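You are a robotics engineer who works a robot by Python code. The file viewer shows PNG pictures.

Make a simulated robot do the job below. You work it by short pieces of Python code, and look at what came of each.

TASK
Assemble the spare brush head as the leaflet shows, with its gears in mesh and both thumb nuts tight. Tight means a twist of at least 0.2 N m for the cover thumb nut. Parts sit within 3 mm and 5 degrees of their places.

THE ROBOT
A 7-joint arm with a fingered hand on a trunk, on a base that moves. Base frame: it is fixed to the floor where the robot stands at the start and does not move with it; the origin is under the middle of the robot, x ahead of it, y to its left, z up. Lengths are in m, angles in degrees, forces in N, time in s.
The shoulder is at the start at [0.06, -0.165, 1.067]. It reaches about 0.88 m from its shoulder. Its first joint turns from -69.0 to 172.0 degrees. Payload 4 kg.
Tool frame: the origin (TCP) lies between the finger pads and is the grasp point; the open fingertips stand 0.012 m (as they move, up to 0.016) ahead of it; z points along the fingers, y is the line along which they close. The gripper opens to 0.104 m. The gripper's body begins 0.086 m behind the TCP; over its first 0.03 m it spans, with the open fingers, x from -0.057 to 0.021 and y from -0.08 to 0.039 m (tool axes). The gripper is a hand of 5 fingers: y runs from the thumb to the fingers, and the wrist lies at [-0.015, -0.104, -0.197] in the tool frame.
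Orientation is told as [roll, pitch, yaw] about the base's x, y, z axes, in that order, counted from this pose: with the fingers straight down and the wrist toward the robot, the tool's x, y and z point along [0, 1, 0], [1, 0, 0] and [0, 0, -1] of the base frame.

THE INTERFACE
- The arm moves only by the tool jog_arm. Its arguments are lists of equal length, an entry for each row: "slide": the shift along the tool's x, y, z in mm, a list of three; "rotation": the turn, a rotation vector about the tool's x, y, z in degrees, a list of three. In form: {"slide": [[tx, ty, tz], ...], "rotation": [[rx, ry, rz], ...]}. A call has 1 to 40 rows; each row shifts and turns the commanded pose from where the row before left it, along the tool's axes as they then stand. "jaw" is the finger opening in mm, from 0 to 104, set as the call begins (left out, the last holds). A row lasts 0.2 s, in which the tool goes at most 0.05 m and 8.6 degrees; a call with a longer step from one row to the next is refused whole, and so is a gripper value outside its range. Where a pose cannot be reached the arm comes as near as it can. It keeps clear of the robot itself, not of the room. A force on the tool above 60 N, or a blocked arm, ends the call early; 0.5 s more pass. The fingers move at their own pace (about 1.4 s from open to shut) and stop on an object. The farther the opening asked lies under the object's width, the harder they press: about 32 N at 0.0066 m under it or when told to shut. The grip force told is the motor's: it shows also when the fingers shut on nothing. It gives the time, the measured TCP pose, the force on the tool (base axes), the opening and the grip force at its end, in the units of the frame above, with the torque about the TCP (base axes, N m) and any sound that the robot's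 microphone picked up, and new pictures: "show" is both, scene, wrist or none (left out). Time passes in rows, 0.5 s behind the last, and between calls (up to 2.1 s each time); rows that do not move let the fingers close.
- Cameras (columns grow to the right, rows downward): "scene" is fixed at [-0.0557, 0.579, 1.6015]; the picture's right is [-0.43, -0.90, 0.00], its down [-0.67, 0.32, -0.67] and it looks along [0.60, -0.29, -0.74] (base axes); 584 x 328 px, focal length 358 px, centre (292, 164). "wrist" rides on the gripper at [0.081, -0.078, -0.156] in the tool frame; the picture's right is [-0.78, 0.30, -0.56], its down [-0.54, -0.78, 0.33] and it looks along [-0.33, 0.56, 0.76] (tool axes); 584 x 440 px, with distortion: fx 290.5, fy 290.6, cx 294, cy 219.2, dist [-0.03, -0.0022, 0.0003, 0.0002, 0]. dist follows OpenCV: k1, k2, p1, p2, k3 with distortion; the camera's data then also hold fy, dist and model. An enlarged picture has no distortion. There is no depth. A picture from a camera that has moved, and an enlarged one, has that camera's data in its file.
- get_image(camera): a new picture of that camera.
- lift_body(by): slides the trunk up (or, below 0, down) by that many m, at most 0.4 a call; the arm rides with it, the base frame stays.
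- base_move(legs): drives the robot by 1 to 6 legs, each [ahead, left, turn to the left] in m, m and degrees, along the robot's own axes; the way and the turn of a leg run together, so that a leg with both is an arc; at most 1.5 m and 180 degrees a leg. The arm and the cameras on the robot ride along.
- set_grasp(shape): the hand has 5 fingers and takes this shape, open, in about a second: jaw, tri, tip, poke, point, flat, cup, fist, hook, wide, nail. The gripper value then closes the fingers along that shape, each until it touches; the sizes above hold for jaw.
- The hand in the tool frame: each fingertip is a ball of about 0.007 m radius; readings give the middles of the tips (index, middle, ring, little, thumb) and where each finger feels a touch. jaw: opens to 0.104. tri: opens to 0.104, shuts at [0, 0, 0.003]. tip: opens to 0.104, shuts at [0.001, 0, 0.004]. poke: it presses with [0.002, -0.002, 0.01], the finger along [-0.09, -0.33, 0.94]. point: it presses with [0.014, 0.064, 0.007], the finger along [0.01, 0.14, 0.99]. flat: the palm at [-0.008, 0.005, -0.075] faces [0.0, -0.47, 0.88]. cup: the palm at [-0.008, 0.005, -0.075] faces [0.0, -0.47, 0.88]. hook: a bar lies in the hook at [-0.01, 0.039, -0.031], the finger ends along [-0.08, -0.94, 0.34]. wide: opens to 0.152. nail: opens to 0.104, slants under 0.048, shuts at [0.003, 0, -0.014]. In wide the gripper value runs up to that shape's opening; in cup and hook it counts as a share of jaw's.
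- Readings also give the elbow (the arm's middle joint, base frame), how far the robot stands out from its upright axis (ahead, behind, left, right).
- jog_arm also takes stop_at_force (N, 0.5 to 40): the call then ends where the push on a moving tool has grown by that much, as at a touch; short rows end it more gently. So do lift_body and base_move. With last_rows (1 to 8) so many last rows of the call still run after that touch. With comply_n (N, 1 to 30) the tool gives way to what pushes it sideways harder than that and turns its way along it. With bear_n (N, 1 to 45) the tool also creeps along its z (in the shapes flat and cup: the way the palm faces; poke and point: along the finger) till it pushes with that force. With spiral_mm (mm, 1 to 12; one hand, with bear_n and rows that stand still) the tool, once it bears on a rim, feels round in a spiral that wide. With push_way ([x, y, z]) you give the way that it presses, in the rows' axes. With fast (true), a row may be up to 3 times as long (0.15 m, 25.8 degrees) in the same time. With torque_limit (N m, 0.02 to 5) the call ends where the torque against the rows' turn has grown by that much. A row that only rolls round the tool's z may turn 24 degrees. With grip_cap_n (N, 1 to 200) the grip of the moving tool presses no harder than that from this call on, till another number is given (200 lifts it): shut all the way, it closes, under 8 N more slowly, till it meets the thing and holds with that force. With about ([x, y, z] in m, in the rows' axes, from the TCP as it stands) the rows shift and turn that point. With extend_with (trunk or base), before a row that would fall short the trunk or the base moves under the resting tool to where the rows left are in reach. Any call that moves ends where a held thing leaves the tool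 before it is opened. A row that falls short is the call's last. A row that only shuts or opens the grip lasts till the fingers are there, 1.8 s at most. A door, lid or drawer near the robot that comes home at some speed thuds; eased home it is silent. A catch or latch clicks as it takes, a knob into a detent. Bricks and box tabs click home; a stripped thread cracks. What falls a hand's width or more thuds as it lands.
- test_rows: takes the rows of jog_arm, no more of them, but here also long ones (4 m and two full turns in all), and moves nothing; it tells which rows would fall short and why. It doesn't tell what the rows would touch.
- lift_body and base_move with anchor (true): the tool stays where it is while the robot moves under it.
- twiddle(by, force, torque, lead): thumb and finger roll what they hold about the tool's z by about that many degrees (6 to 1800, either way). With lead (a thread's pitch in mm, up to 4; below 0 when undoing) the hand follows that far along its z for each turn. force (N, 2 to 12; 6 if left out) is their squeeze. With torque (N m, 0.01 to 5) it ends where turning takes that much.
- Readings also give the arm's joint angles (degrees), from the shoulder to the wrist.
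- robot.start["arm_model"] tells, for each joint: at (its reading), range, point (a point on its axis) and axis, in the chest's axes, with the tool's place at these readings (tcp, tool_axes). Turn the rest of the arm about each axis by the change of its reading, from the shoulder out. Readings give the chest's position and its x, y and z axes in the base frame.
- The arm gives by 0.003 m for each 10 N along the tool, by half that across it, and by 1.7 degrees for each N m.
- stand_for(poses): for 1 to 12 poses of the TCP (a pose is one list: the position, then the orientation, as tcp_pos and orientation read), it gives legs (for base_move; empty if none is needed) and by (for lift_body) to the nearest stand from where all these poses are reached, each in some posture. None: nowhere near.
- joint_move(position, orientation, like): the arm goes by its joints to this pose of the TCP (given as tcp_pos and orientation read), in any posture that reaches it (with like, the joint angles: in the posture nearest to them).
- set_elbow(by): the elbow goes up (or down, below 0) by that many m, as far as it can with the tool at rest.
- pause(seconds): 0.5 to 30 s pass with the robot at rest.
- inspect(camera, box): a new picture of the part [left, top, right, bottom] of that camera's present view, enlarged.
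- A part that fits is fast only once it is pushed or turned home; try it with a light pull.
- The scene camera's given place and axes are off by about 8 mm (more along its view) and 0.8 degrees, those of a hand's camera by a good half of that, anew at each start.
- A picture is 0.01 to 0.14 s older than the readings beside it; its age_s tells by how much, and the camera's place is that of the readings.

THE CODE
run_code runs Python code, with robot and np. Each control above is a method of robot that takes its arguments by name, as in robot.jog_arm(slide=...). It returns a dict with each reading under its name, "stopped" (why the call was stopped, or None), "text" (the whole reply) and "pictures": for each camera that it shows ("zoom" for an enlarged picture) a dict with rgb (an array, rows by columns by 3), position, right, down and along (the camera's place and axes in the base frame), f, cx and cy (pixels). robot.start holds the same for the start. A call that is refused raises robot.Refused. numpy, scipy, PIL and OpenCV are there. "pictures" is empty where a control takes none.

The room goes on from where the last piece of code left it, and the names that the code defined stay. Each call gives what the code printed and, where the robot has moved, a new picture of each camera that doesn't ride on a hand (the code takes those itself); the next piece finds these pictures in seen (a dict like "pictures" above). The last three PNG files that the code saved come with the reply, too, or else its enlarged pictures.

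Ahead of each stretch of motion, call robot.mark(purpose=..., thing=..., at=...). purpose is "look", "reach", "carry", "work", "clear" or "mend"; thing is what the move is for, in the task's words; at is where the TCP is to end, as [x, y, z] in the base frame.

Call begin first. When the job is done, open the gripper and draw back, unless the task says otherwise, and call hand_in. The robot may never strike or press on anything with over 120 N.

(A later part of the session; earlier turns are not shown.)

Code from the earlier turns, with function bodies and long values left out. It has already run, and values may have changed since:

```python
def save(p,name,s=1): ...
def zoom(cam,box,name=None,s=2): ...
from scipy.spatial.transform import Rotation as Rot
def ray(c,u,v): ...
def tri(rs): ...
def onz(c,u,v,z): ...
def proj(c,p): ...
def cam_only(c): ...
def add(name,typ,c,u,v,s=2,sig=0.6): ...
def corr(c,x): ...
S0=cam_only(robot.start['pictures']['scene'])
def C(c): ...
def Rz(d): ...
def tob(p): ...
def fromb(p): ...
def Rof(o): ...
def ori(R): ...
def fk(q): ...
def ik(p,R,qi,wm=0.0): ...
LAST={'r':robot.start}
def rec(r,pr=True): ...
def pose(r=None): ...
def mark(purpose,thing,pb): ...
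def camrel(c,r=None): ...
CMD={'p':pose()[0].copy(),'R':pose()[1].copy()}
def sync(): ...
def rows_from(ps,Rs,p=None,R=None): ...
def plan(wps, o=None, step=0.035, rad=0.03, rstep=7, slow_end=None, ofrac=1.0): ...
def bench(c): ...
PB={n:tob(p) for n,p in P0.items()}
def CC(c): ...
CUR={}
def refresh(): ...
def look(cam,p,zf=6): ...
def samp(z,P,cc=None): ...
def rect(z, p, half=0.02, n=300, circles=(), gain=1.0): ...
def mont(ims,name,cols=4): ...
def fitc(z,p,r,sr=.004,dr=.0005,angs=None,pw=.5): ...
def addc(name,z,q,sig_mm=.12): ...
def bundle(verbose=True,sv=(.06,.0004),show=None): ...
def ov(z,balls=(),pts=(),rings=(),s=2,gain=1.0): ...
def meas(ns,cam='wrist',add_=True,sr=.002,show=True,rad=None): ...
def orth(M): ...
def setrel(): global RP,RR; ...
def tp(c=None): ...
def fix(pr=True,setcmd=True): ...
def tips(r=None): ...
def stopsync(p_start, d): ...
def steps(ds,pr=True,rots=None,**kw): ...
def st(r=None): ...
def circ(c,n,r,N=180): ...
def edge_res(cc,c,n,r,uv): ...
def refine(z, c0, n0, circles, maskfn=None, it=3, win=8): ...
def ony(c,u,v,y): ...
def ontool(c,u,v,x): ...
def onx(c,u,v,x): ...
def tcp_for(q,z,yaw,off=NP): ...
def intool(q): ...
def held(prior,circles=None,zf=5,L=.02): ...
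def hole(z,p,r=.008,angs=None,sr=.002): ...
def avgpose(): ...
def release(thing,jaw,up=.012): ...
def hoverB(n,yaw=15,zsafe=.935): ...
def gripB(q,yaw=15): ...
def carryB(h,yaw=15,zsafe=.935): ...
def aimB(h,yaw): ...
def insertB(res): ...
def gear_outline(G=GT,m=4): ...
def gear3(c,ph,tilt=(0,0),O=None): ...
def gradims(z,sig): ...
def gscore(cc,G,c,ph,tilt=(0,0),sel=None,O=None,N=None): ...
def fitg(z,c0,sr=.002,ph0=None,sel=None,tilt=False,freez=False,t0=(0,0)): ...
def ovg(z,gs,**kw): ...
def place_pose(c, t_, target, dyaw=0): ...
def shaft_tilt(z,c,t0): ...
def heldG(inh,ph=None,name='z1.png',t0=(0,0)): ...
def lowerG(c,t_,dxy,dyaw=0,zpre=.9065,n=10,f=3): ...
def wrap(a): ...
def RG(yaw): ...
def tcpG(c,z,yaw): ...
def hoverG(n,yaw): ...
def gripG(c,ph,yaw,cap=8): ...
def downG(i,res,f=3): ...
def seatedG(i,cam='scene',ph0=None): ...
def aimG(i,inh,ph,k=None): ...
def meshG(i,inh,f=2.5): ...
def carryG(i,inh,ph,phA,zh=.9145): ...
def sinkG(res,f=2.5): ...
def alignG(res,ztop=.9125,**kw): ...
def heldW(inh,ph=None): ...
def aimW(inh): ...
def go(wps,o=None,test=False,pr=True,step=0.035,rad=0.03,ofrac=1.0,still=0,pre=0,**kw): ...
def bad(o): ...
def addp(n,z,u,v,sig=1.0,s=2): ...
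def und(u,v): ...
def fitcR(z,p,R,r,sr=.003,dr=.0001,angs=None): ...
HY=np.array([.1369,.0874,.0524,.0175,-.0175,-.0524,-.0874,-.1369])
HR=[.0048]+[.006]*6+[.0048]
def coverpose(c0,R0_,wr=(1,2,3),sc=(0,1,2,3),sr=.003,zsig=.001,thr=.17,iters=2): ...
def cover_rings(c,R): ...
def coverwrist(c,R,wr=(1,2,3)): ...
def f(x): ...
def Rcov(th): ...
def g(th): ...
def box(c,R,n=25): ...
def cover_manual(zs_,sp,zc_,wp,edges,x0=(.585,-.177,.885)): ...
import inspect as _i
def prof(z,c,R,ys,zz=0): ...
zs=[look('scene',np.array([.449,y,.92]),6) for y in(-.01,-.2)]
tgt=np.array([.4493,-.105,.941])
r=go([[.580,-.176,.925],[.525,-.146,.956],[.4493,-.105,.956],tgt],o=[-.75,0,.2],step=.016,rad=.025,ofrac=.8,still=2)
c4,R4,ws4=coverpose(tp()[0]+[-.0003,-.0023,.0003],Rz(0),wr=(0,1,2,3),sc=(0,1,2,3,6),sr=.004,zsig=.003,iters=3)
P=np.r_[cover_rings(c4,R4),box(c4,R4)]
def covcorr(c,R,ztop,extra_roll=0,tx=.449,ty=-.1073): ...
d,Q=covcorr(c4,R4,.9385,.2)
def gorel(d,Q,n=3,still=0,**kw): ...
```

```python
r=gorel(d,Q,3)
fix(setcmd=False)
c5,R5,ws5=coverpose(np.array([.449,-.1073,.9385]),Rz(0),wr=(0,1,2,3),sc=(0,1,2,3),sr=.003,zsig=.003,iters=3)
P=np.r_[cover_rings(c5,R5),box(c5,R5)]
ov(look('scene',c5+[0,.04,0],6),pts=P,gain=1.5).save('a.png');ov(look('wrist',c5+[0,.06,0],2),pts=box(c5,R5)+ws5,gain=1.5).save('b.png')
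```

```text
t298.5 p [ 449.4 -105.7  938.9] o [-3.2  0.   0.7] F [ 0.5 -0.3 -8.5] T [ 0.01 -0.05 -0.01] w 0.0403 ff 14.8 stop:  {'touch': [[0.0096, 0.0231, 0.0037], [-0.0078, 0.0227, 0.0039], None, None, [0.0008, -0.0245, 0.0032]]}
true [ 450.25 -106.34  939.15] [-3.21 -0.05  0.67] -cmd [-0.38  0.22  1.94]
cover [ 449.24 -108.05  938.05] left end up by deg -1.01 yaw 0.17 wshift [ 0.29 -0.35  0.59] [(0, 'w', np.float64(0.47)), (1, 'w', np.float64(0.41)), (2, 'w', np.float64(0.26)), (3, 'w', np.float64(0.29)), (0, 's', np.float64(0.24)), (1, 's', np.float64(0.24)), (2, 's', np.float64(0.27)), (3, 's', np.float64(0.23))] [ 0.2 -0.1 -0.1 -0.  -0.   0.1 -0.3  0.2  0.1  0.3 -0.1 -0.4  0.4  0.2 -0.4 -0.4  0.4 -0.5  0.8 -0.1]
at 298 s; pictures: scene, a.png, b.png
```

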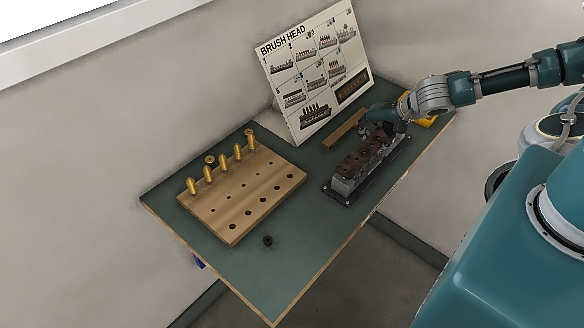

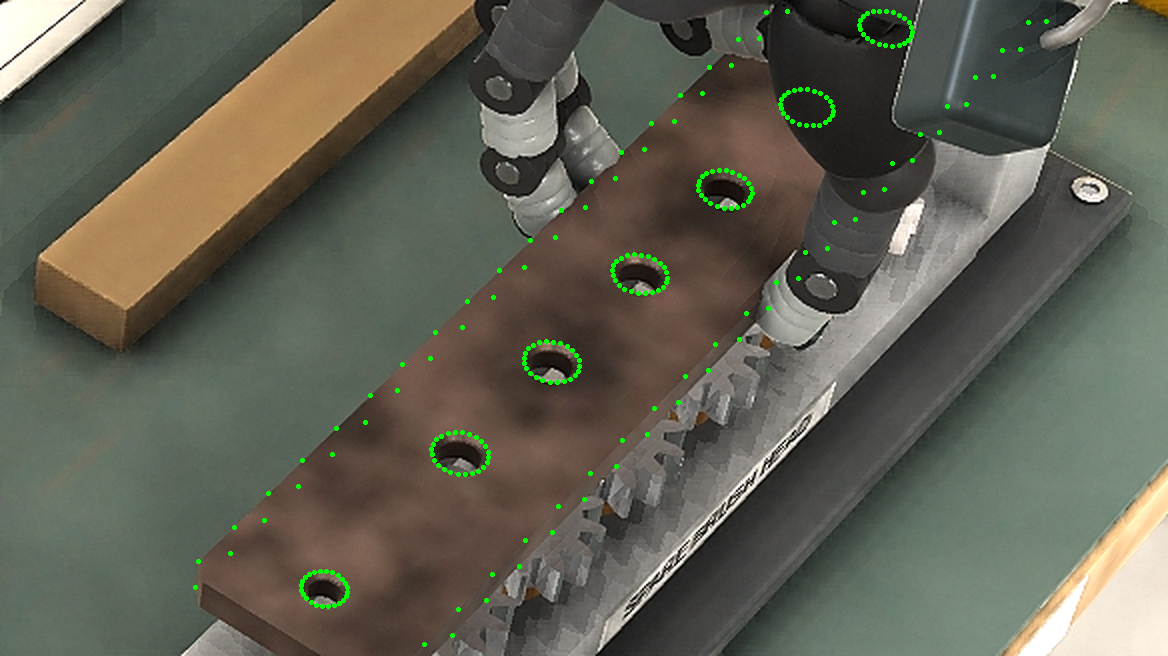

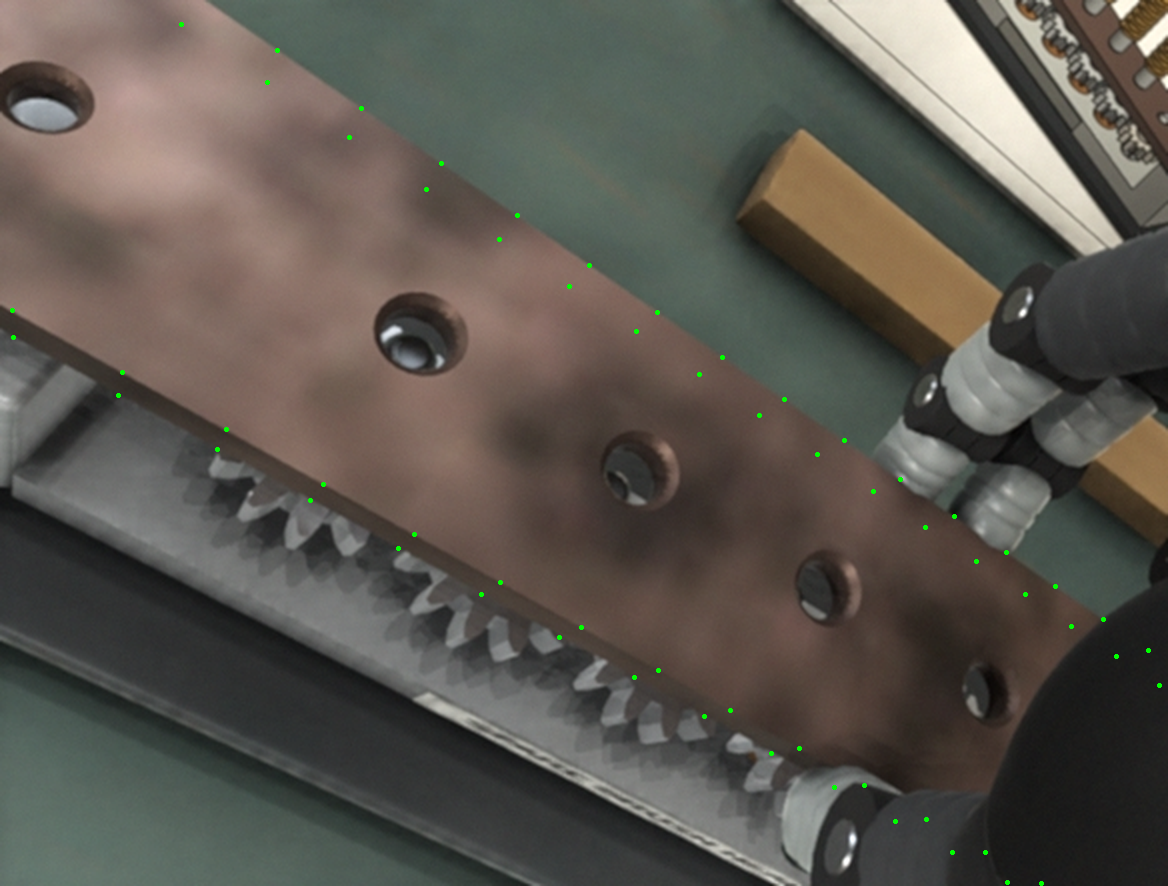

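```python
Q=Rot.from_rotvec([np.radians(.6),0,np.radians(-.15)]).as_matrix()
p0,R0=CMD['p'].copy(),CMD['R'].copy()
ds=np.array([[-.0001,.0005,-.001]]+[[0,0,-.002]]*5)
ps=p0+np.cumsum(ds,0);Rs=[Q@R0]*len(ps)
sl,ro=rows_from(ps,Rs);r=rec(robot.jog_arm(slide=sl,rotation=ro,stop_at_force=5))
if r['stopped']:sync()
else:CMD['p'],CMD['R']=ps[-1].copy(),Rs[-1].copy()
fix(setcmd=False)
c6,R6,ws6=coverpose(np.array([.449,-.1073,avgpose()[0][2]-.0005]),Rz(0),wr=(0,1,2,3),sc=(0,1,2,3),sr=.003,zsig=.003,iters=3)
ov(look('scene',c6+[0,.04,0],6),gain=1.5).save('a.png');ov(look('wrist',c6+[0,.06,0],2),gain=1.5).save('b.png')
```

```text
t300.0 p [ 450.8 -104.7  926.9] o [-2.9  0.4  0.7] F [ 0.3  1.4 -9.4] T [-0.03 -0.01 -0.04] w 0.0403 ff 14.8 stop:  {'touch': [[0.0087, 0.0233, 0.0041], [-0.0094, 0.0233, 0.0044], None, None, [0.0, -0.0251, 0.0034]]}
true [ 449.12 -105.63  926.62] [0.44 0.47 0.19] -cmd [-1.42  0.43  0.42]
cover [ 449.67 -108.15  926.5 ] left end up by deg 1.0 yaw 0.21 wshift [-1.12  0.04 -0.15] [(0, 'w', np.float64(0.47)), (1, 'w', np.float64(0.35)), (2, 'w', np.float64(0.26)), (3, 'w', np.float64(0.23)), (0, 's', np.float64(0.23)), (1, 's', np.float64(0.23)), (2, 's', np.float64(0.24)), (3, 's', np.float64(0.22))] [-0.   0.   0.2 -0.3  0.4 -0.4 -0.5  0.9  0.1  0.   0.2  0.7  0.  -0.3 -0.2 -0.1 -1.6  0.1 -0.2  0.1]
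at 300 s; pictures: scene, a.png, b.png
```

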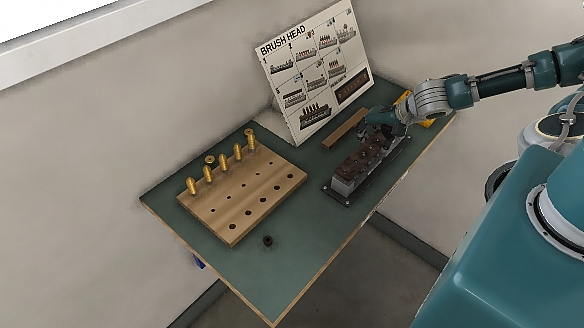

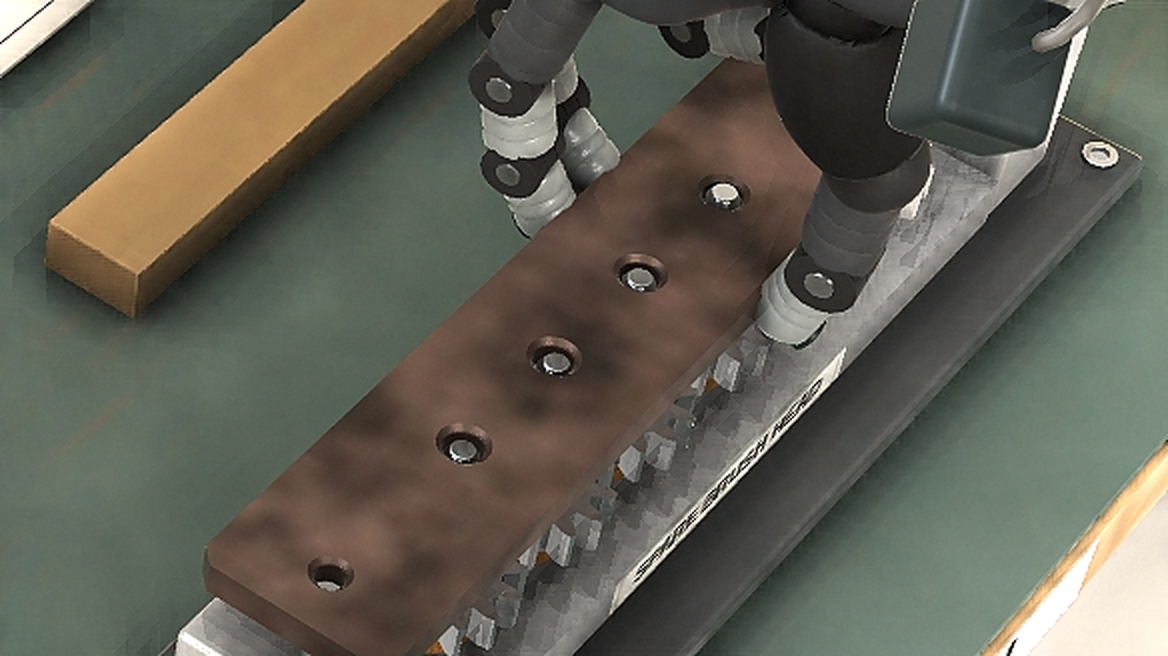

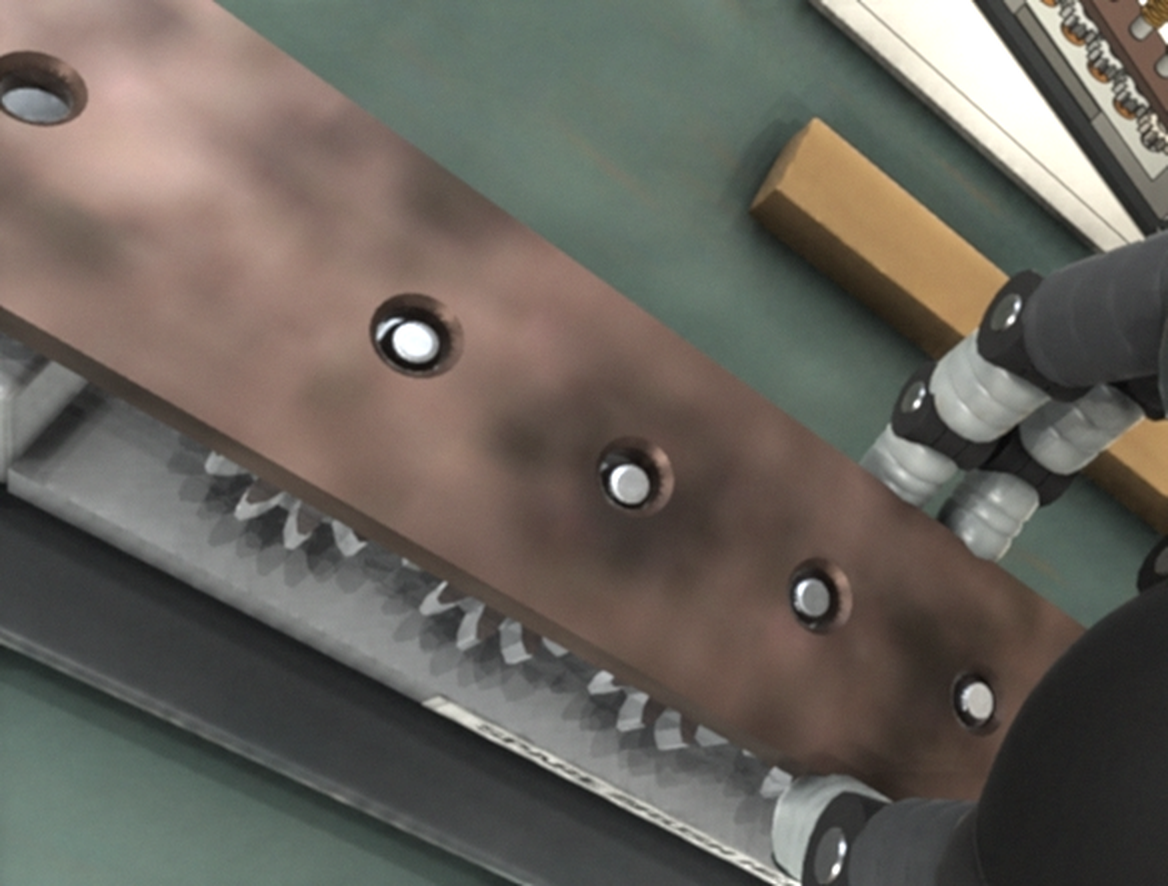

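```python
fix(setcmd=False)
g=robot.get_image(camera='wrist');print({k:v for k,v in g.items() if k not in('pictures','text')});print(g['text'])
print(LAST['r']['text'])
```

```text
true [ 449.12 -105.63  926.62] [0.44 0.47 0.19] -cmd [-1.42  0.43  0.42]
{'stopped': None, 'taken': ''}
taken
clock: 300.0
tcp_pos: [0.4556, 0.0814, 0.9269]
orientation: [-2.9, 0.4, 23.9]
wrist_force: [-0.3, 1.4, -9.4]
torque: [-0.02, -0.02, -0.04]
gripper_width: 0.0403
finger_force: 14.8
shape: tri
fingertips: [[0.0091, 0.0271, 0.0041], [-0.0087, 0.0272, 0.0041], [-0.026, -0.0042, -0.0655], [-0.0377, -0.0046, -0.0707], [0.0, -0.0306, 0.0032]]
touch: [[0.0087, 0.0233, 0.0041], [-0.0094, 0.0233, 0.0044], -, -, [0.0, -0.0251, 0.0034]]
joint angles: [61.7, 96.1, -95.3, 120.7, 37.9, -33.2, 53.5]
elbow: [0.1758, -0.1675, 1.2902]
joints allow a turn about the tool's z of: [130.0, -10.0]
trunk travel left (down, up): [-0.782, 0.128]
robot x, y, heading: [-0.0641, 0.2759, 23.9]
stands out: [0.464, 0.24, 0.24, 0.576]
chest position: [-0.0638, 0.2699, 1.2865]
chest axes: [[0.9158, 0.4016, -0.0017], [-0.4016, 0.9158, 0.0048], [0.0035, -0.0037, 1.0]]
at 300 s; pictures: none, as the robot has not moved
```

```python
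p,R=pose();print('from reading',(p+R@RP)*1000,R@RR);c=CUR['wrist'];print(c['position']*1000,np.stack([c['right'],c['down'],c['along']],1))
print(np.round(ori(tp()[1]),2), np.round(ori(R),2))
z=look('wrist',c6,1.0);ov(z,pts=[PB[k] for k in('scr1','scr2','scr3','postA','postC','pilR1')],gain=1.3).save('a.png')
print(z['position']*1000)
```

```text
from reading [ 371.9741   -9.3265 1071.716 ] [[ 0.3158 -0.7673  0.5581]
 [-0.7054 -0.5832 -0.4027]
 [ 0.6346 -0.2665 -0.7255]]
[ 371.3735  -18.1688 1076.9   ] [[ 0.31   -0.7732  0.5533]
 [-0.7441 -0.5596 -0.365 ]
 [ 0.5918 -0.2986 -0.7488]]
[0.44 0.47 0.19] [-2.9  0.4  0.7]
[ 371.3735  -18.1688 1076.9   ]
at 300 s; pictures: a.png
```

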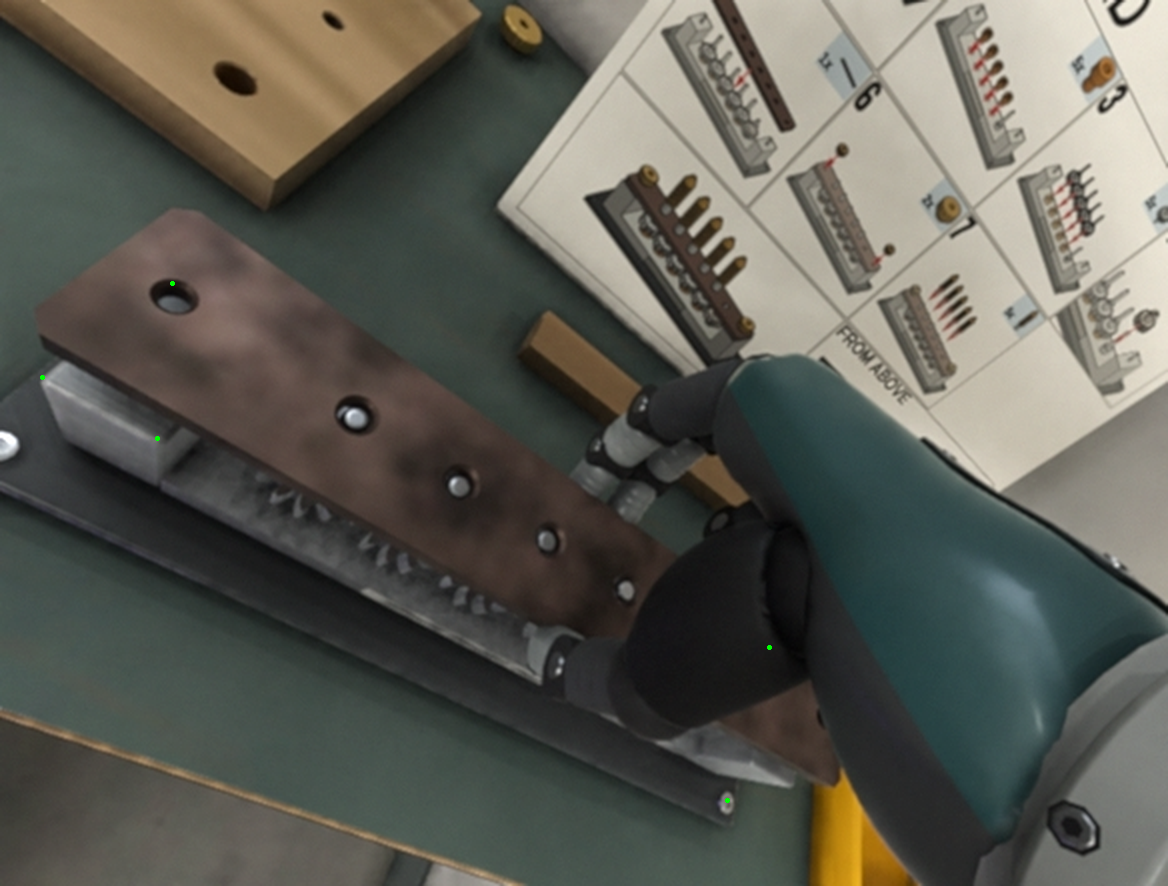

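```python
R0=np.array([[0,1,0],[1,0,0],[0,0,-1.]]).T
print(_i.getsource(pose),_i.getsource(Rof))
print(np.round(ori(tp()[1]),2),np.round(ori(pose()[1]),2),np.round(ori(CMD['R']),2))
p,R=pose();print((p+R@RP)*1000-CUR['wrist']['position']*1000)
assert abs(ori(tp()[1])[0]+2.9)<.5
r=gorel([-.0004,.0005,-.002],Rot.from_rotvec([np.radians(-.4),0,0]).as_matrix(),1,stop_at_force=6) if False else None
def rows_list(ds,Q=None,**kw):
    pa,Ra=CMD['p'].copy(),CMD['R'].copy();ps=pa+np.cumsum(np.array(ds,float),0);Rs=[(np.eye(3) if Q is None else Q)@Ra]*len(ps)
    sl,ro=rows_from(ps,Rs);r=rec(robot.jog_arm(slide=sl,rotation=ro,**kw))
    if r['stopped']:sync()
    else:CMD['p'],CMD['R']=ps[-1].copy(),Rs[-1].copy()
    return r
r=rows_list([[-.0004,.0005,-.002]]+[[0,0,-.002]]*9,Rot.from_rotvec([np.radians(-.4),0,0]).as_matrix(),stop_at_force=6)
fix(setcmd=False)
c6,R6,ws6=coverpose(np.array([.449,-.1073,avgpose()[0][2]+.0005]),Rz(0),wr=(0,1,2,3),sc=(0,1,2,3),sr=.003,zsig=.003,iters=3)
ov(look('scene',c6+[0,.04,0],6),gain=1.5).save('a.png');ov(look('wrist',c6+[0,.02,0],1.3),gain=1.5).save('b.png')
```

```text
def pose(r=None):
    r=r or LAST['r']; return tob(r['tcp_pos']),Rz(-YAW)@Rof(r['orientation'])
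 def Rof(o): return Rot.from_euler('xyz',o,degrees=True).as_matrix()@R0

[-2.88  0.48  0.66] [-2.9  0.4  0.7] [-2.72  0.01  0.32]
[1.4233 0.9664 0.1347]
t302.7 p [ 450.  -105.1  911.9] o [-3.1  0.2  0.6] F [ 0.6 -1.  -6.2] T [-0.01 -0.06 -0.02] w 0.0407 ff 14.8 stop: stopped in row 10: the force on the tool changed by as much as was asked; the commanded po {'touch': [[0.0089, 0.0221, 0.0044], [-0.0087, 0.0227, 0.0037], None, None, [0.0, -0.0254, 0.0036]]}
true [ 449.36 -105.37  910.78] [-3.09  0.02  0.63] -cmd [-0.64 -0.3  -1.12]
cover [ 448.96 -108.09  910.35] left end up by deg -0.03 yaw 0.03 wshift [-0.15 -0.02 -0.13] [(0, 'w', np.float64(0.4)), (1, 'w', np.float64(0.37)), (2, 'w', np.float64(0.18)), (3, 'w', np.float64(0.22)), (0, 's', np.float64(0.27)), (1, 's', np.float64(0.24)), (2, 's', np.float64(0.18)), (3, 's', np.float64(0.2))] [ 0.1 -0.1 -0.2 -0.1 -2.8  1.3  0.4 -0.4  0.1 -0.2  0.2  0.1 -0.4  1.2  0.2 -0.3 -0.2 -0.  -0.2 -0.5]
at 303 s; pictures: scene, a.png, b.png
```

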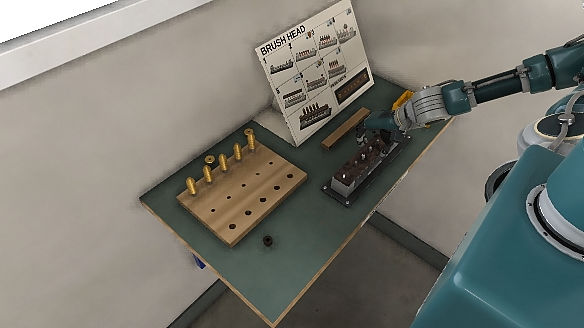

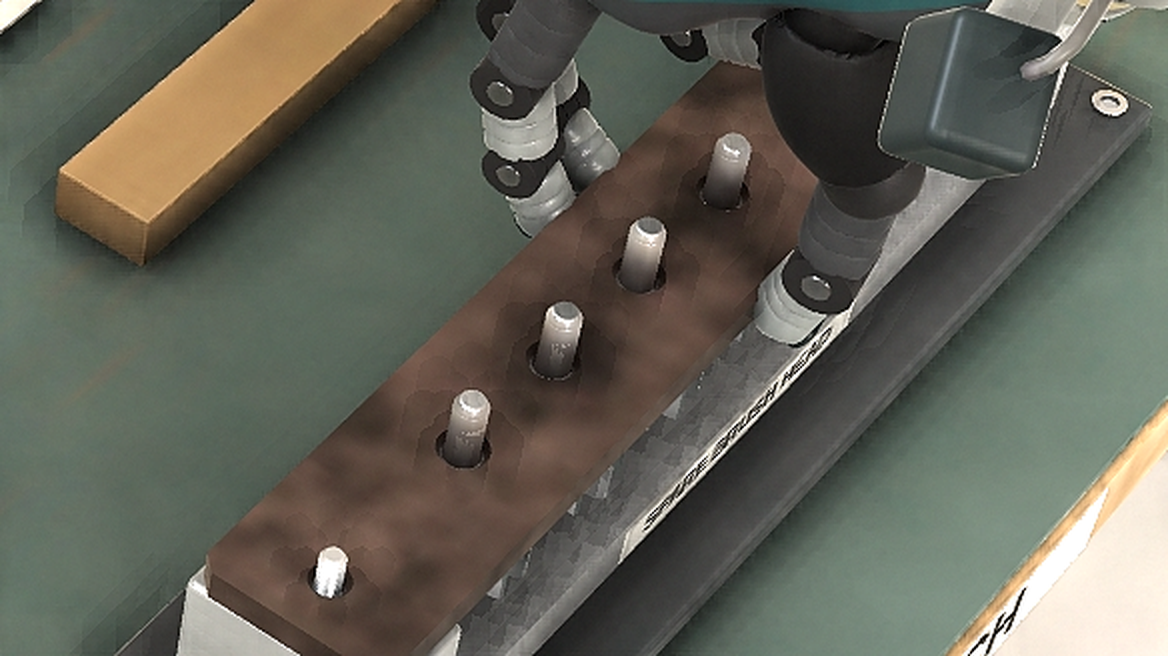

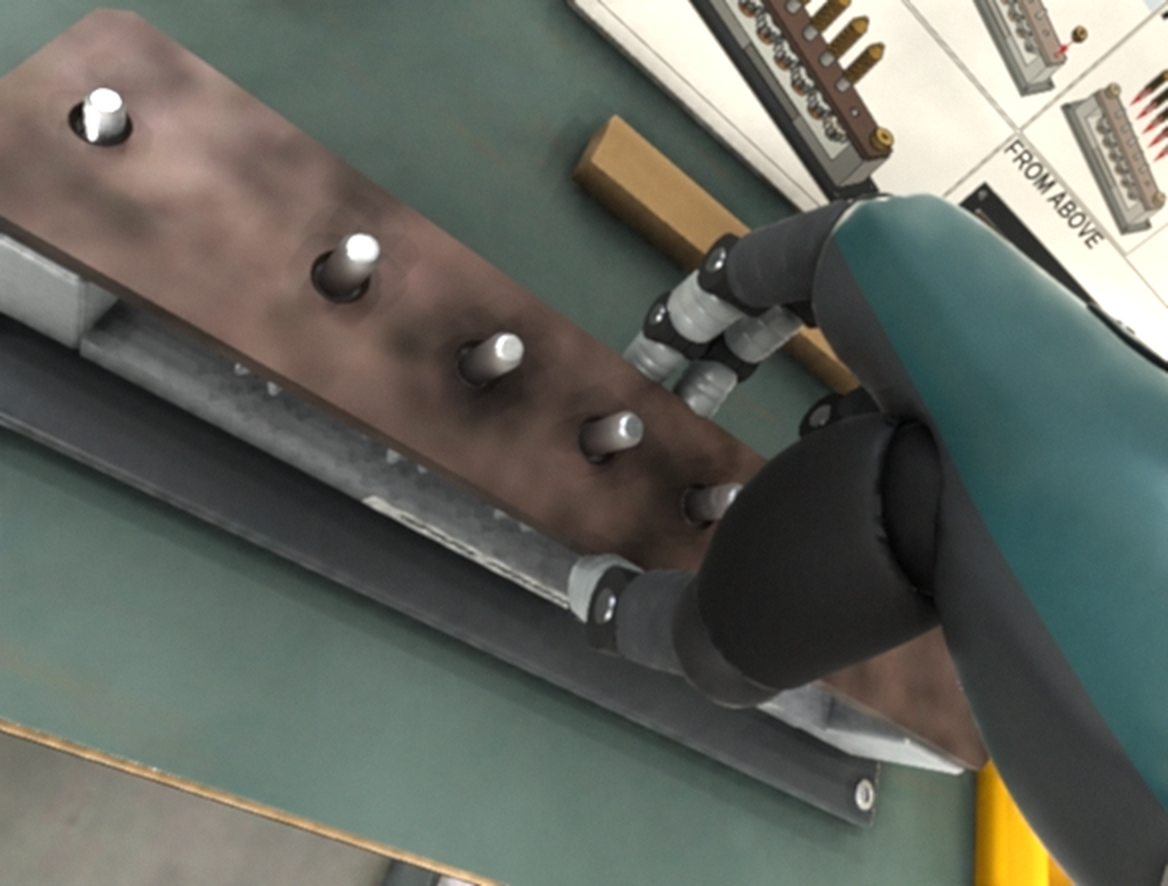

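```python
n1=np.array([.785,.193,.865]);n2=PB['nut2'].copy()
zA=look('scene',n1,6);zB=look('scene',n2,6);zC=look('wrist',n2,6)
ov(zA,gain=1.2).save('a.png');ov(zB,gain=1.2).save('b.png');ov(zC,gain=1.2).save('c.png')
```

```text
at 303 s; pictures: a.png, b.png, c.png
```

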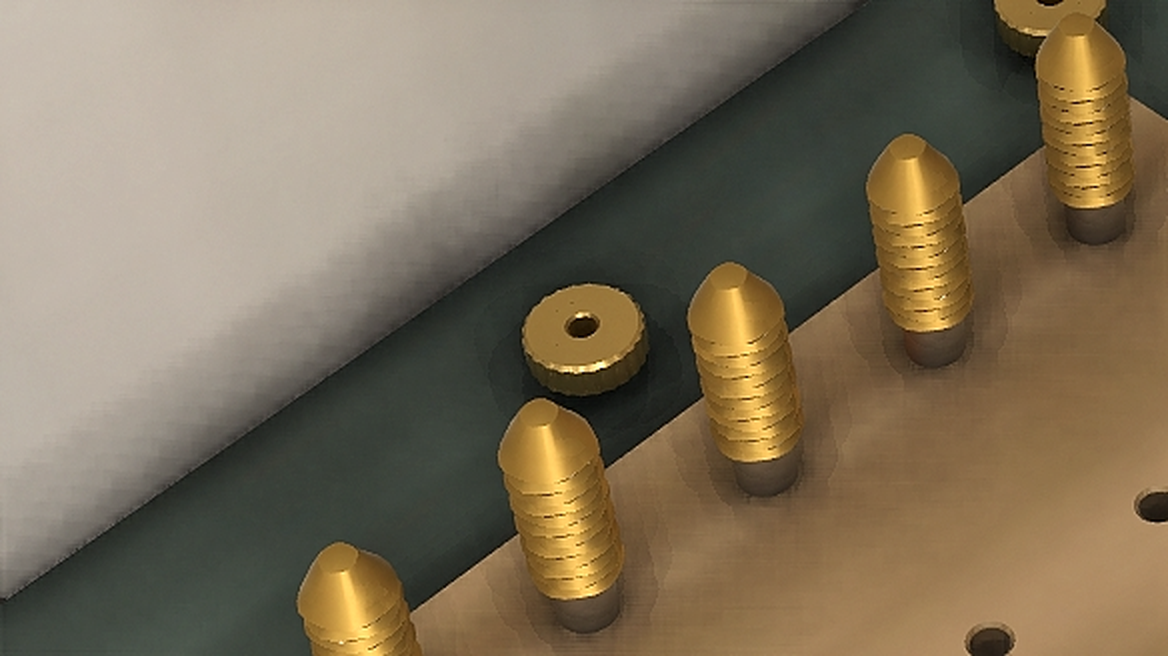

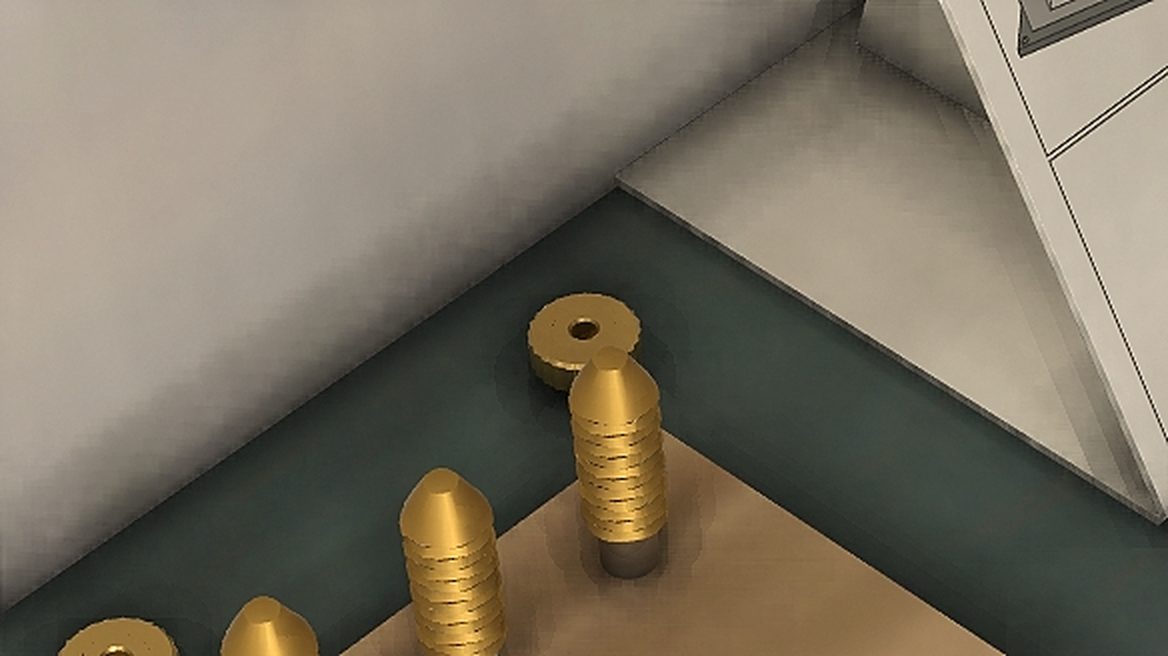

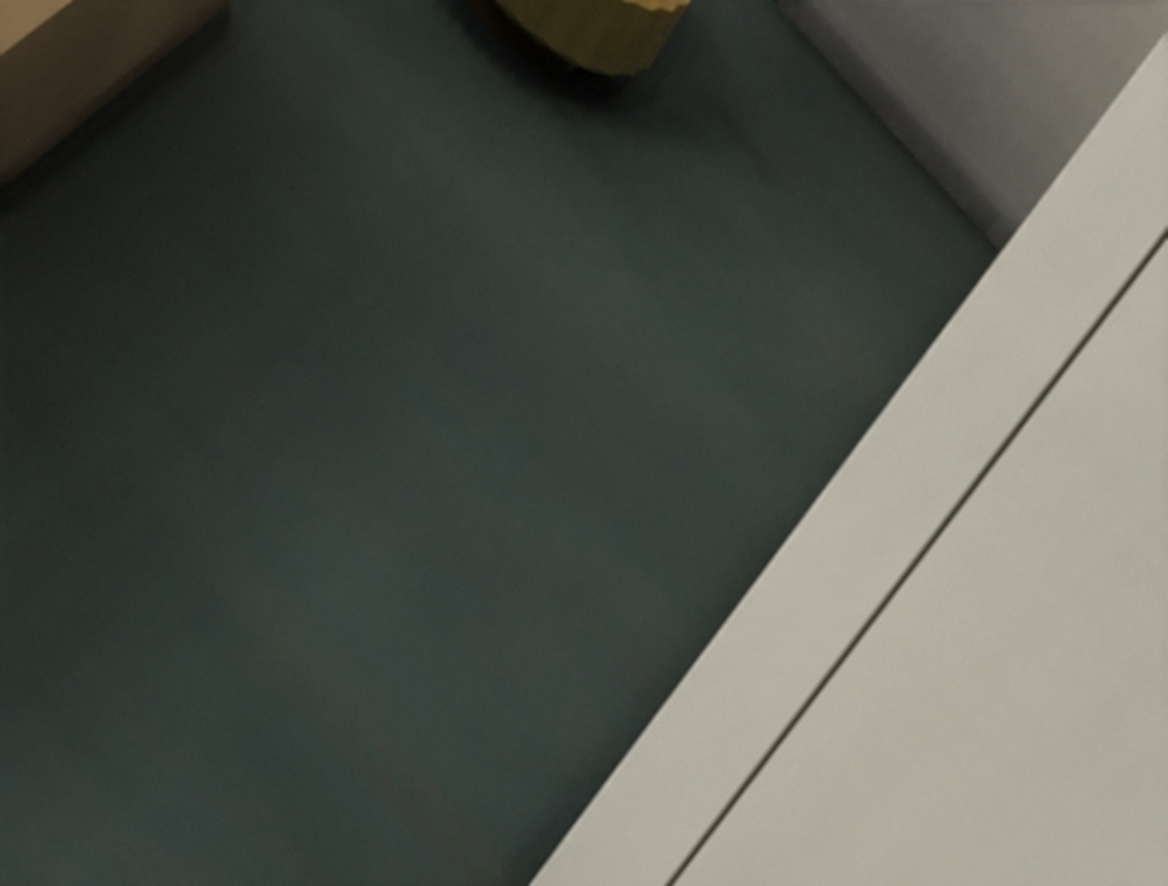

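```python
cA=CC(zA);cB=CC(zB)
for z,uv in((cA,(0,598)),(cA,(865,2)),(cB,(0,612)),(cB,(615,185)),(cB,(1160,522))):print(np.round(onz(z,uv[0]/2,uv[1]/2,.850)*1000,1))
for zz in(.860,.862,.865):print(zz,np.round(onz(cA,582/2,324/2,zz)*1000,1),np.round(onz(cB,584/2,329/2,zz)*1000,1))
zf=bench(robot.inspect(camera='scene',box=[60,130,340,328])['pictures']['zoom']);ov(zf,gain=1.3).save('a.png')
zg=bench(robot.inspect(camera='scene',box=[0,0,300,170])['pictures']['zoom']);ov(zg,gain=1.0).save('b.png')
```

```text
[831.6 326.4 850. ]
[830.7  64.6 850. ]
[830.8 193.9 850. ]
[831. -13. 850.]
[642.5 -14.9 850. ]
0.86 [790.4 190.2 860. ] [789.2  38.1 860. ]
0.862 [788.8 191.1 862. ] [787.5  39.5 862. ]
0.865 [786.3 192.6 865. ] [785.1  41.6 865. ]
at 303 s; pictures: a.png, b.png
```

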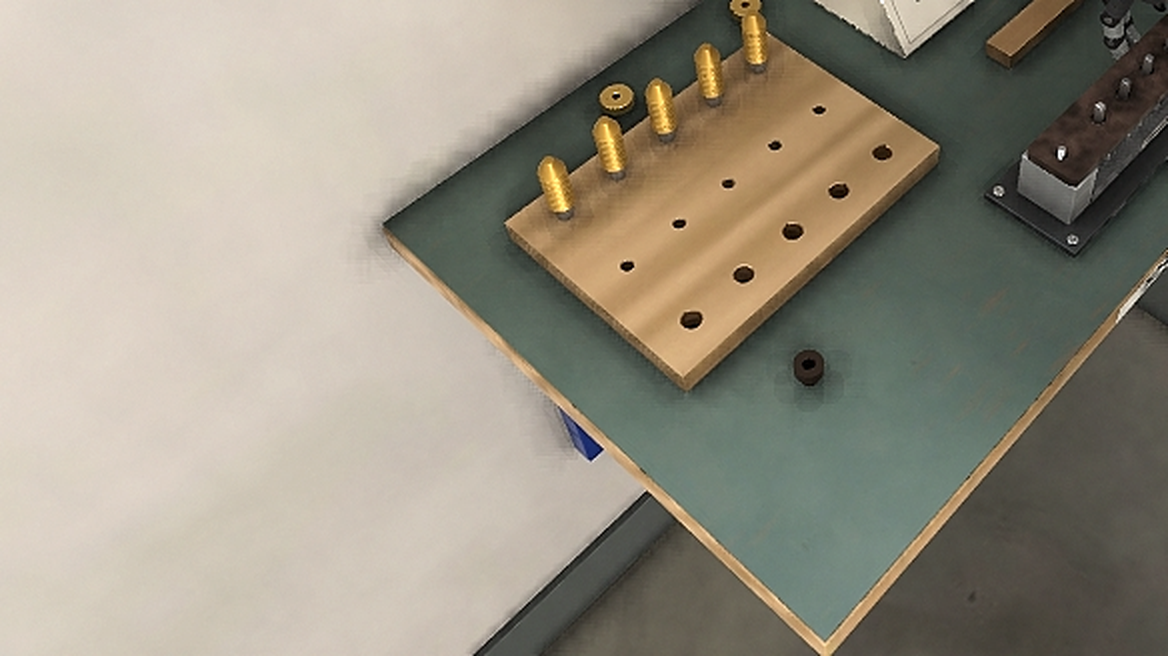

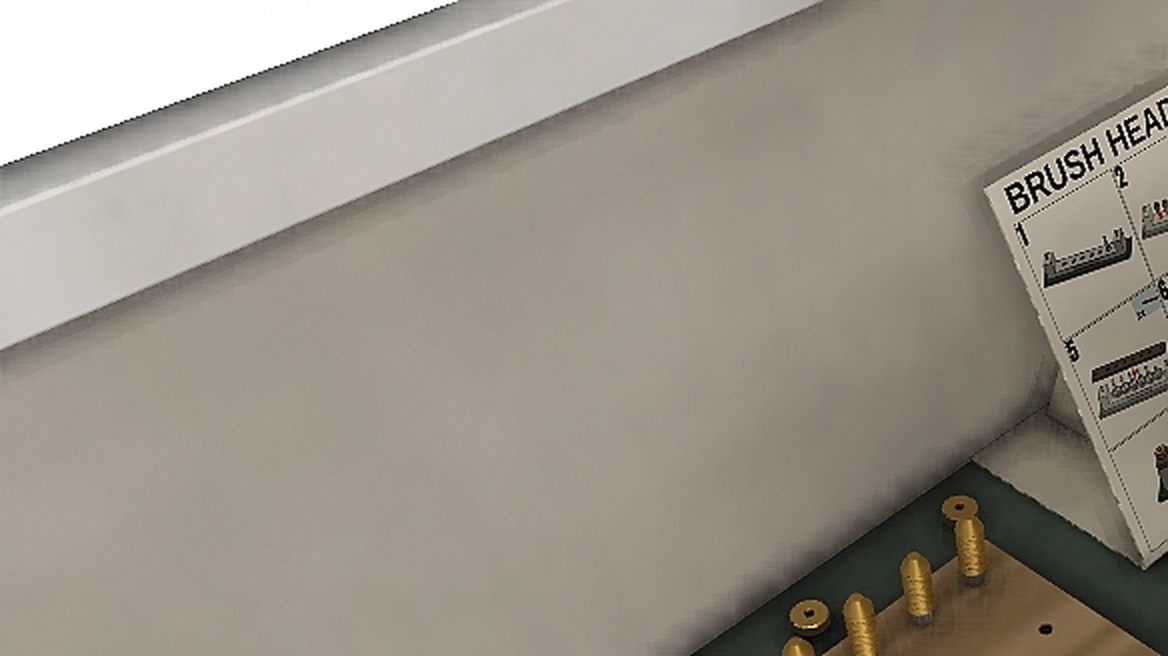

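```python
zk=bench(robot.inspect(camera='scene',box=[150,260,270,328])['pictures']['zoom']);ov(zk,gain=1.6).save('a.png')
c=CC(zf)
for uv in((543,655),(680,520)):print('floor',np.round(onz(c,uv[0]/2,uv[1]/2,0)*1000,1))
for uv in((473,655),(650,492)):
    for zz in(.08,.1):print('top',zz,np.round(onz(c,uv[0]/2,uv[1]/2,zz)*1000,1))
print(np.round(onz(c,384/2,224/2,.85)*1000,1),np.round(onz(c,823/2,640/2,.85)*1000,1))
print(CC(S0 if False else zf)['position'])
zl=look('scene',np.array([.83,-.05,.9]),5);ov(zl,gain=1.3).save('b.png')
zm=look('scene',np.array([.83,.42,.85]),6);ov(zm,gain=1.0).save('c.png')
```

```text
floor [816.1 466.9   0. ]
floor [816.6 230.5   0. ]
top 0.08 [848.2 527.5  80. ]
top 0.1 [839.4 527.9 100. ]
top 0.08 [843.4 247.2  80. ]
top 0.1 [834.7 251.3 100. ]
[828.6 394.7 850. ] [356.6 395.4 850. ]
[0.1765 0.5554 1.6078]
at 303 s; pictures: a.png, b.png, c.png
```

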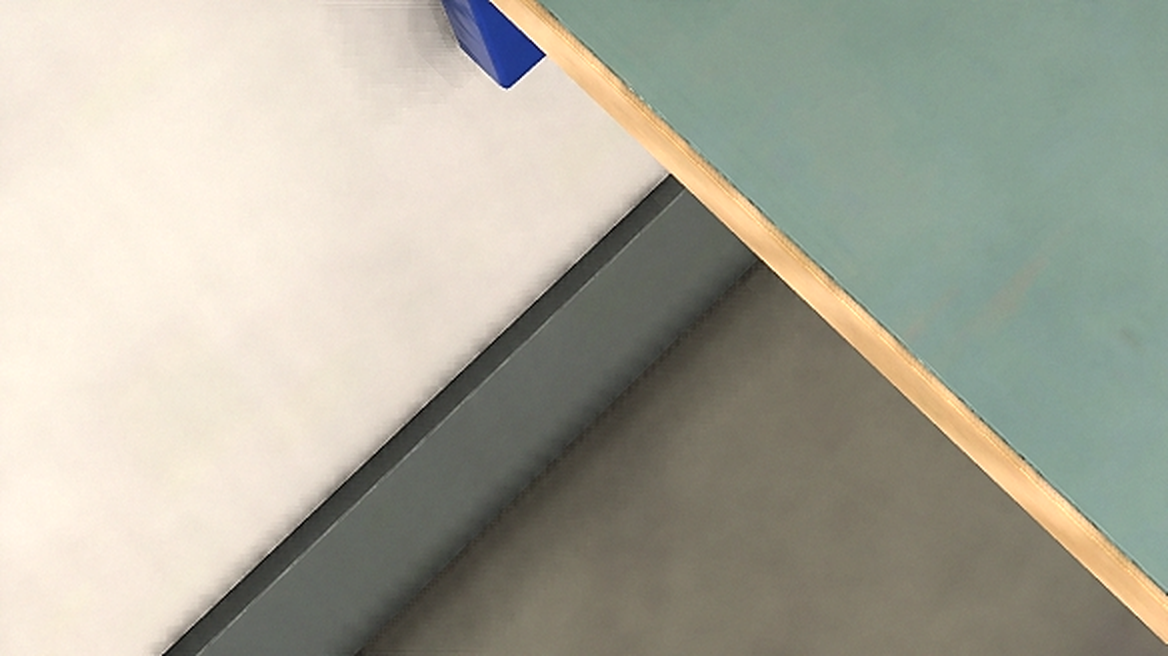

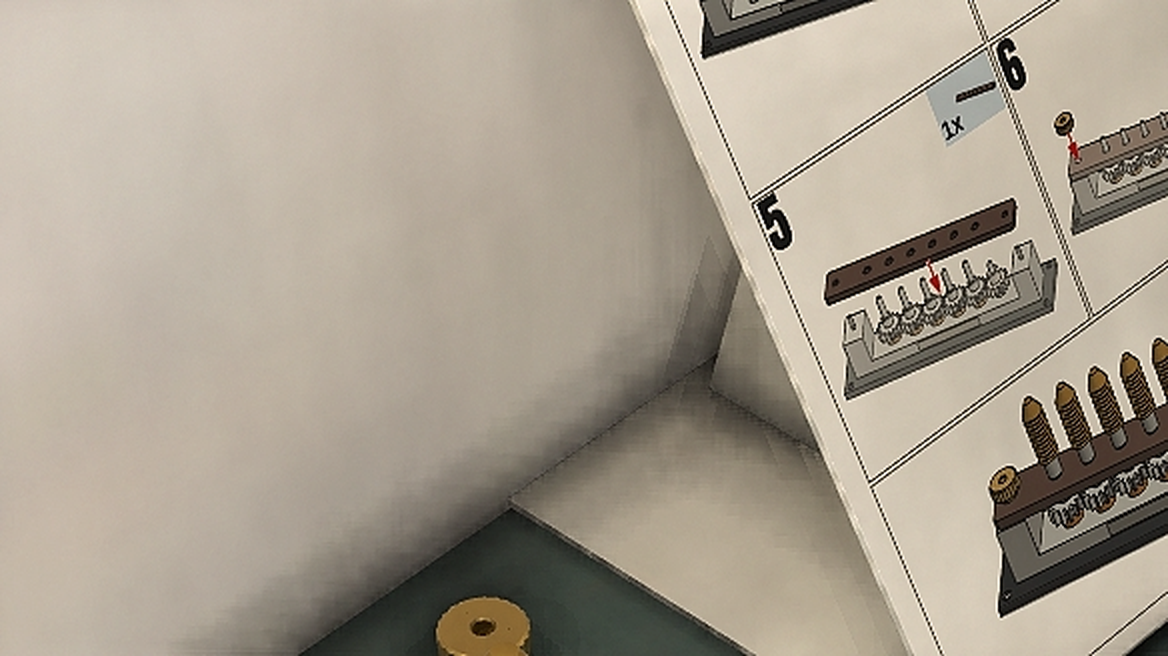

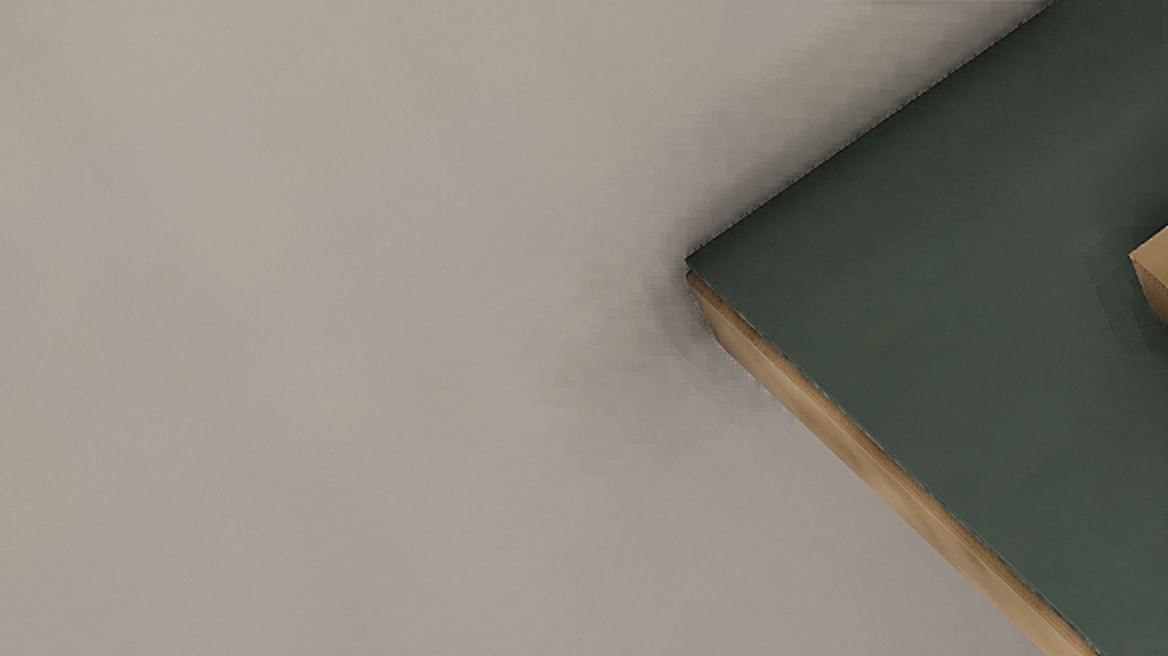

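```python
c=CC(zk)
fl=[onz(c,u/2,v/2,0) for u,v in((360,655),(758,265))];print(np.array(fl)*1000);xf=np.mean([f[0] for f in fl])
tp_=[onx(c,u/2,v/2,xf) for u,v in((197,655),(683,190))];print(np.array(tp_)*1000);h=np.mean([t[2] for t in tp_])
print(np.array([onz(c,u/2,v/2,h) for u,v in((162,655),(670,175))])*1000)
# nut size
zA2=bench(robot.inspect(camera='scene',box=[float(proj(CC(CUR['scene']),n1)[0]-16),float(proj(CC(CUR['scene']),n1)[1]-9),float(proj(CC(CUR['scene']),n1)[0]+16),float(proj(CC(CUR['scene']),n1)[1]+9)])['pictures']['zoom'])
for zz in(.860,.862,.864):
    q=onz(cA,582/2,324/2,zz);q2,r_,s_=fitc(zA,q,.0138,sr=.002,dr=.001,angs=np.arange(-100,100,4));print(zz,q2*1000,r_,s_)
q=onz(cA,582/2,324/2,.862)
ov(zA2,rings=[(q,.0138),(q-[0,0,.012],.0138),(q,.0035)]).save('a.png');ov(zA2).save('b.png')
```

```text
[[818.1361 469.7127   0.    ]
 [818.0408 234.9508   0.    ]]
[[818.0884 519.988  124.4711]
 [818.0884 259.0826 126.224 ]]
[[828.3522 529.3671 125.3476]
 [828.0675 258.1087 125.3476]]
0.86 [789.3286 190.9838 860.    ] 0.014054050093359942 0.33780751832391653
0.862 [787.7026 192.0004 862.    ] 0.013973470808097577 0.33675143502303434
0.864 [786.0469 192.9344 864.    ] 0.013978708863328084 0.33910230412172687
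at 303 s; pictures: a.png, b.png
```

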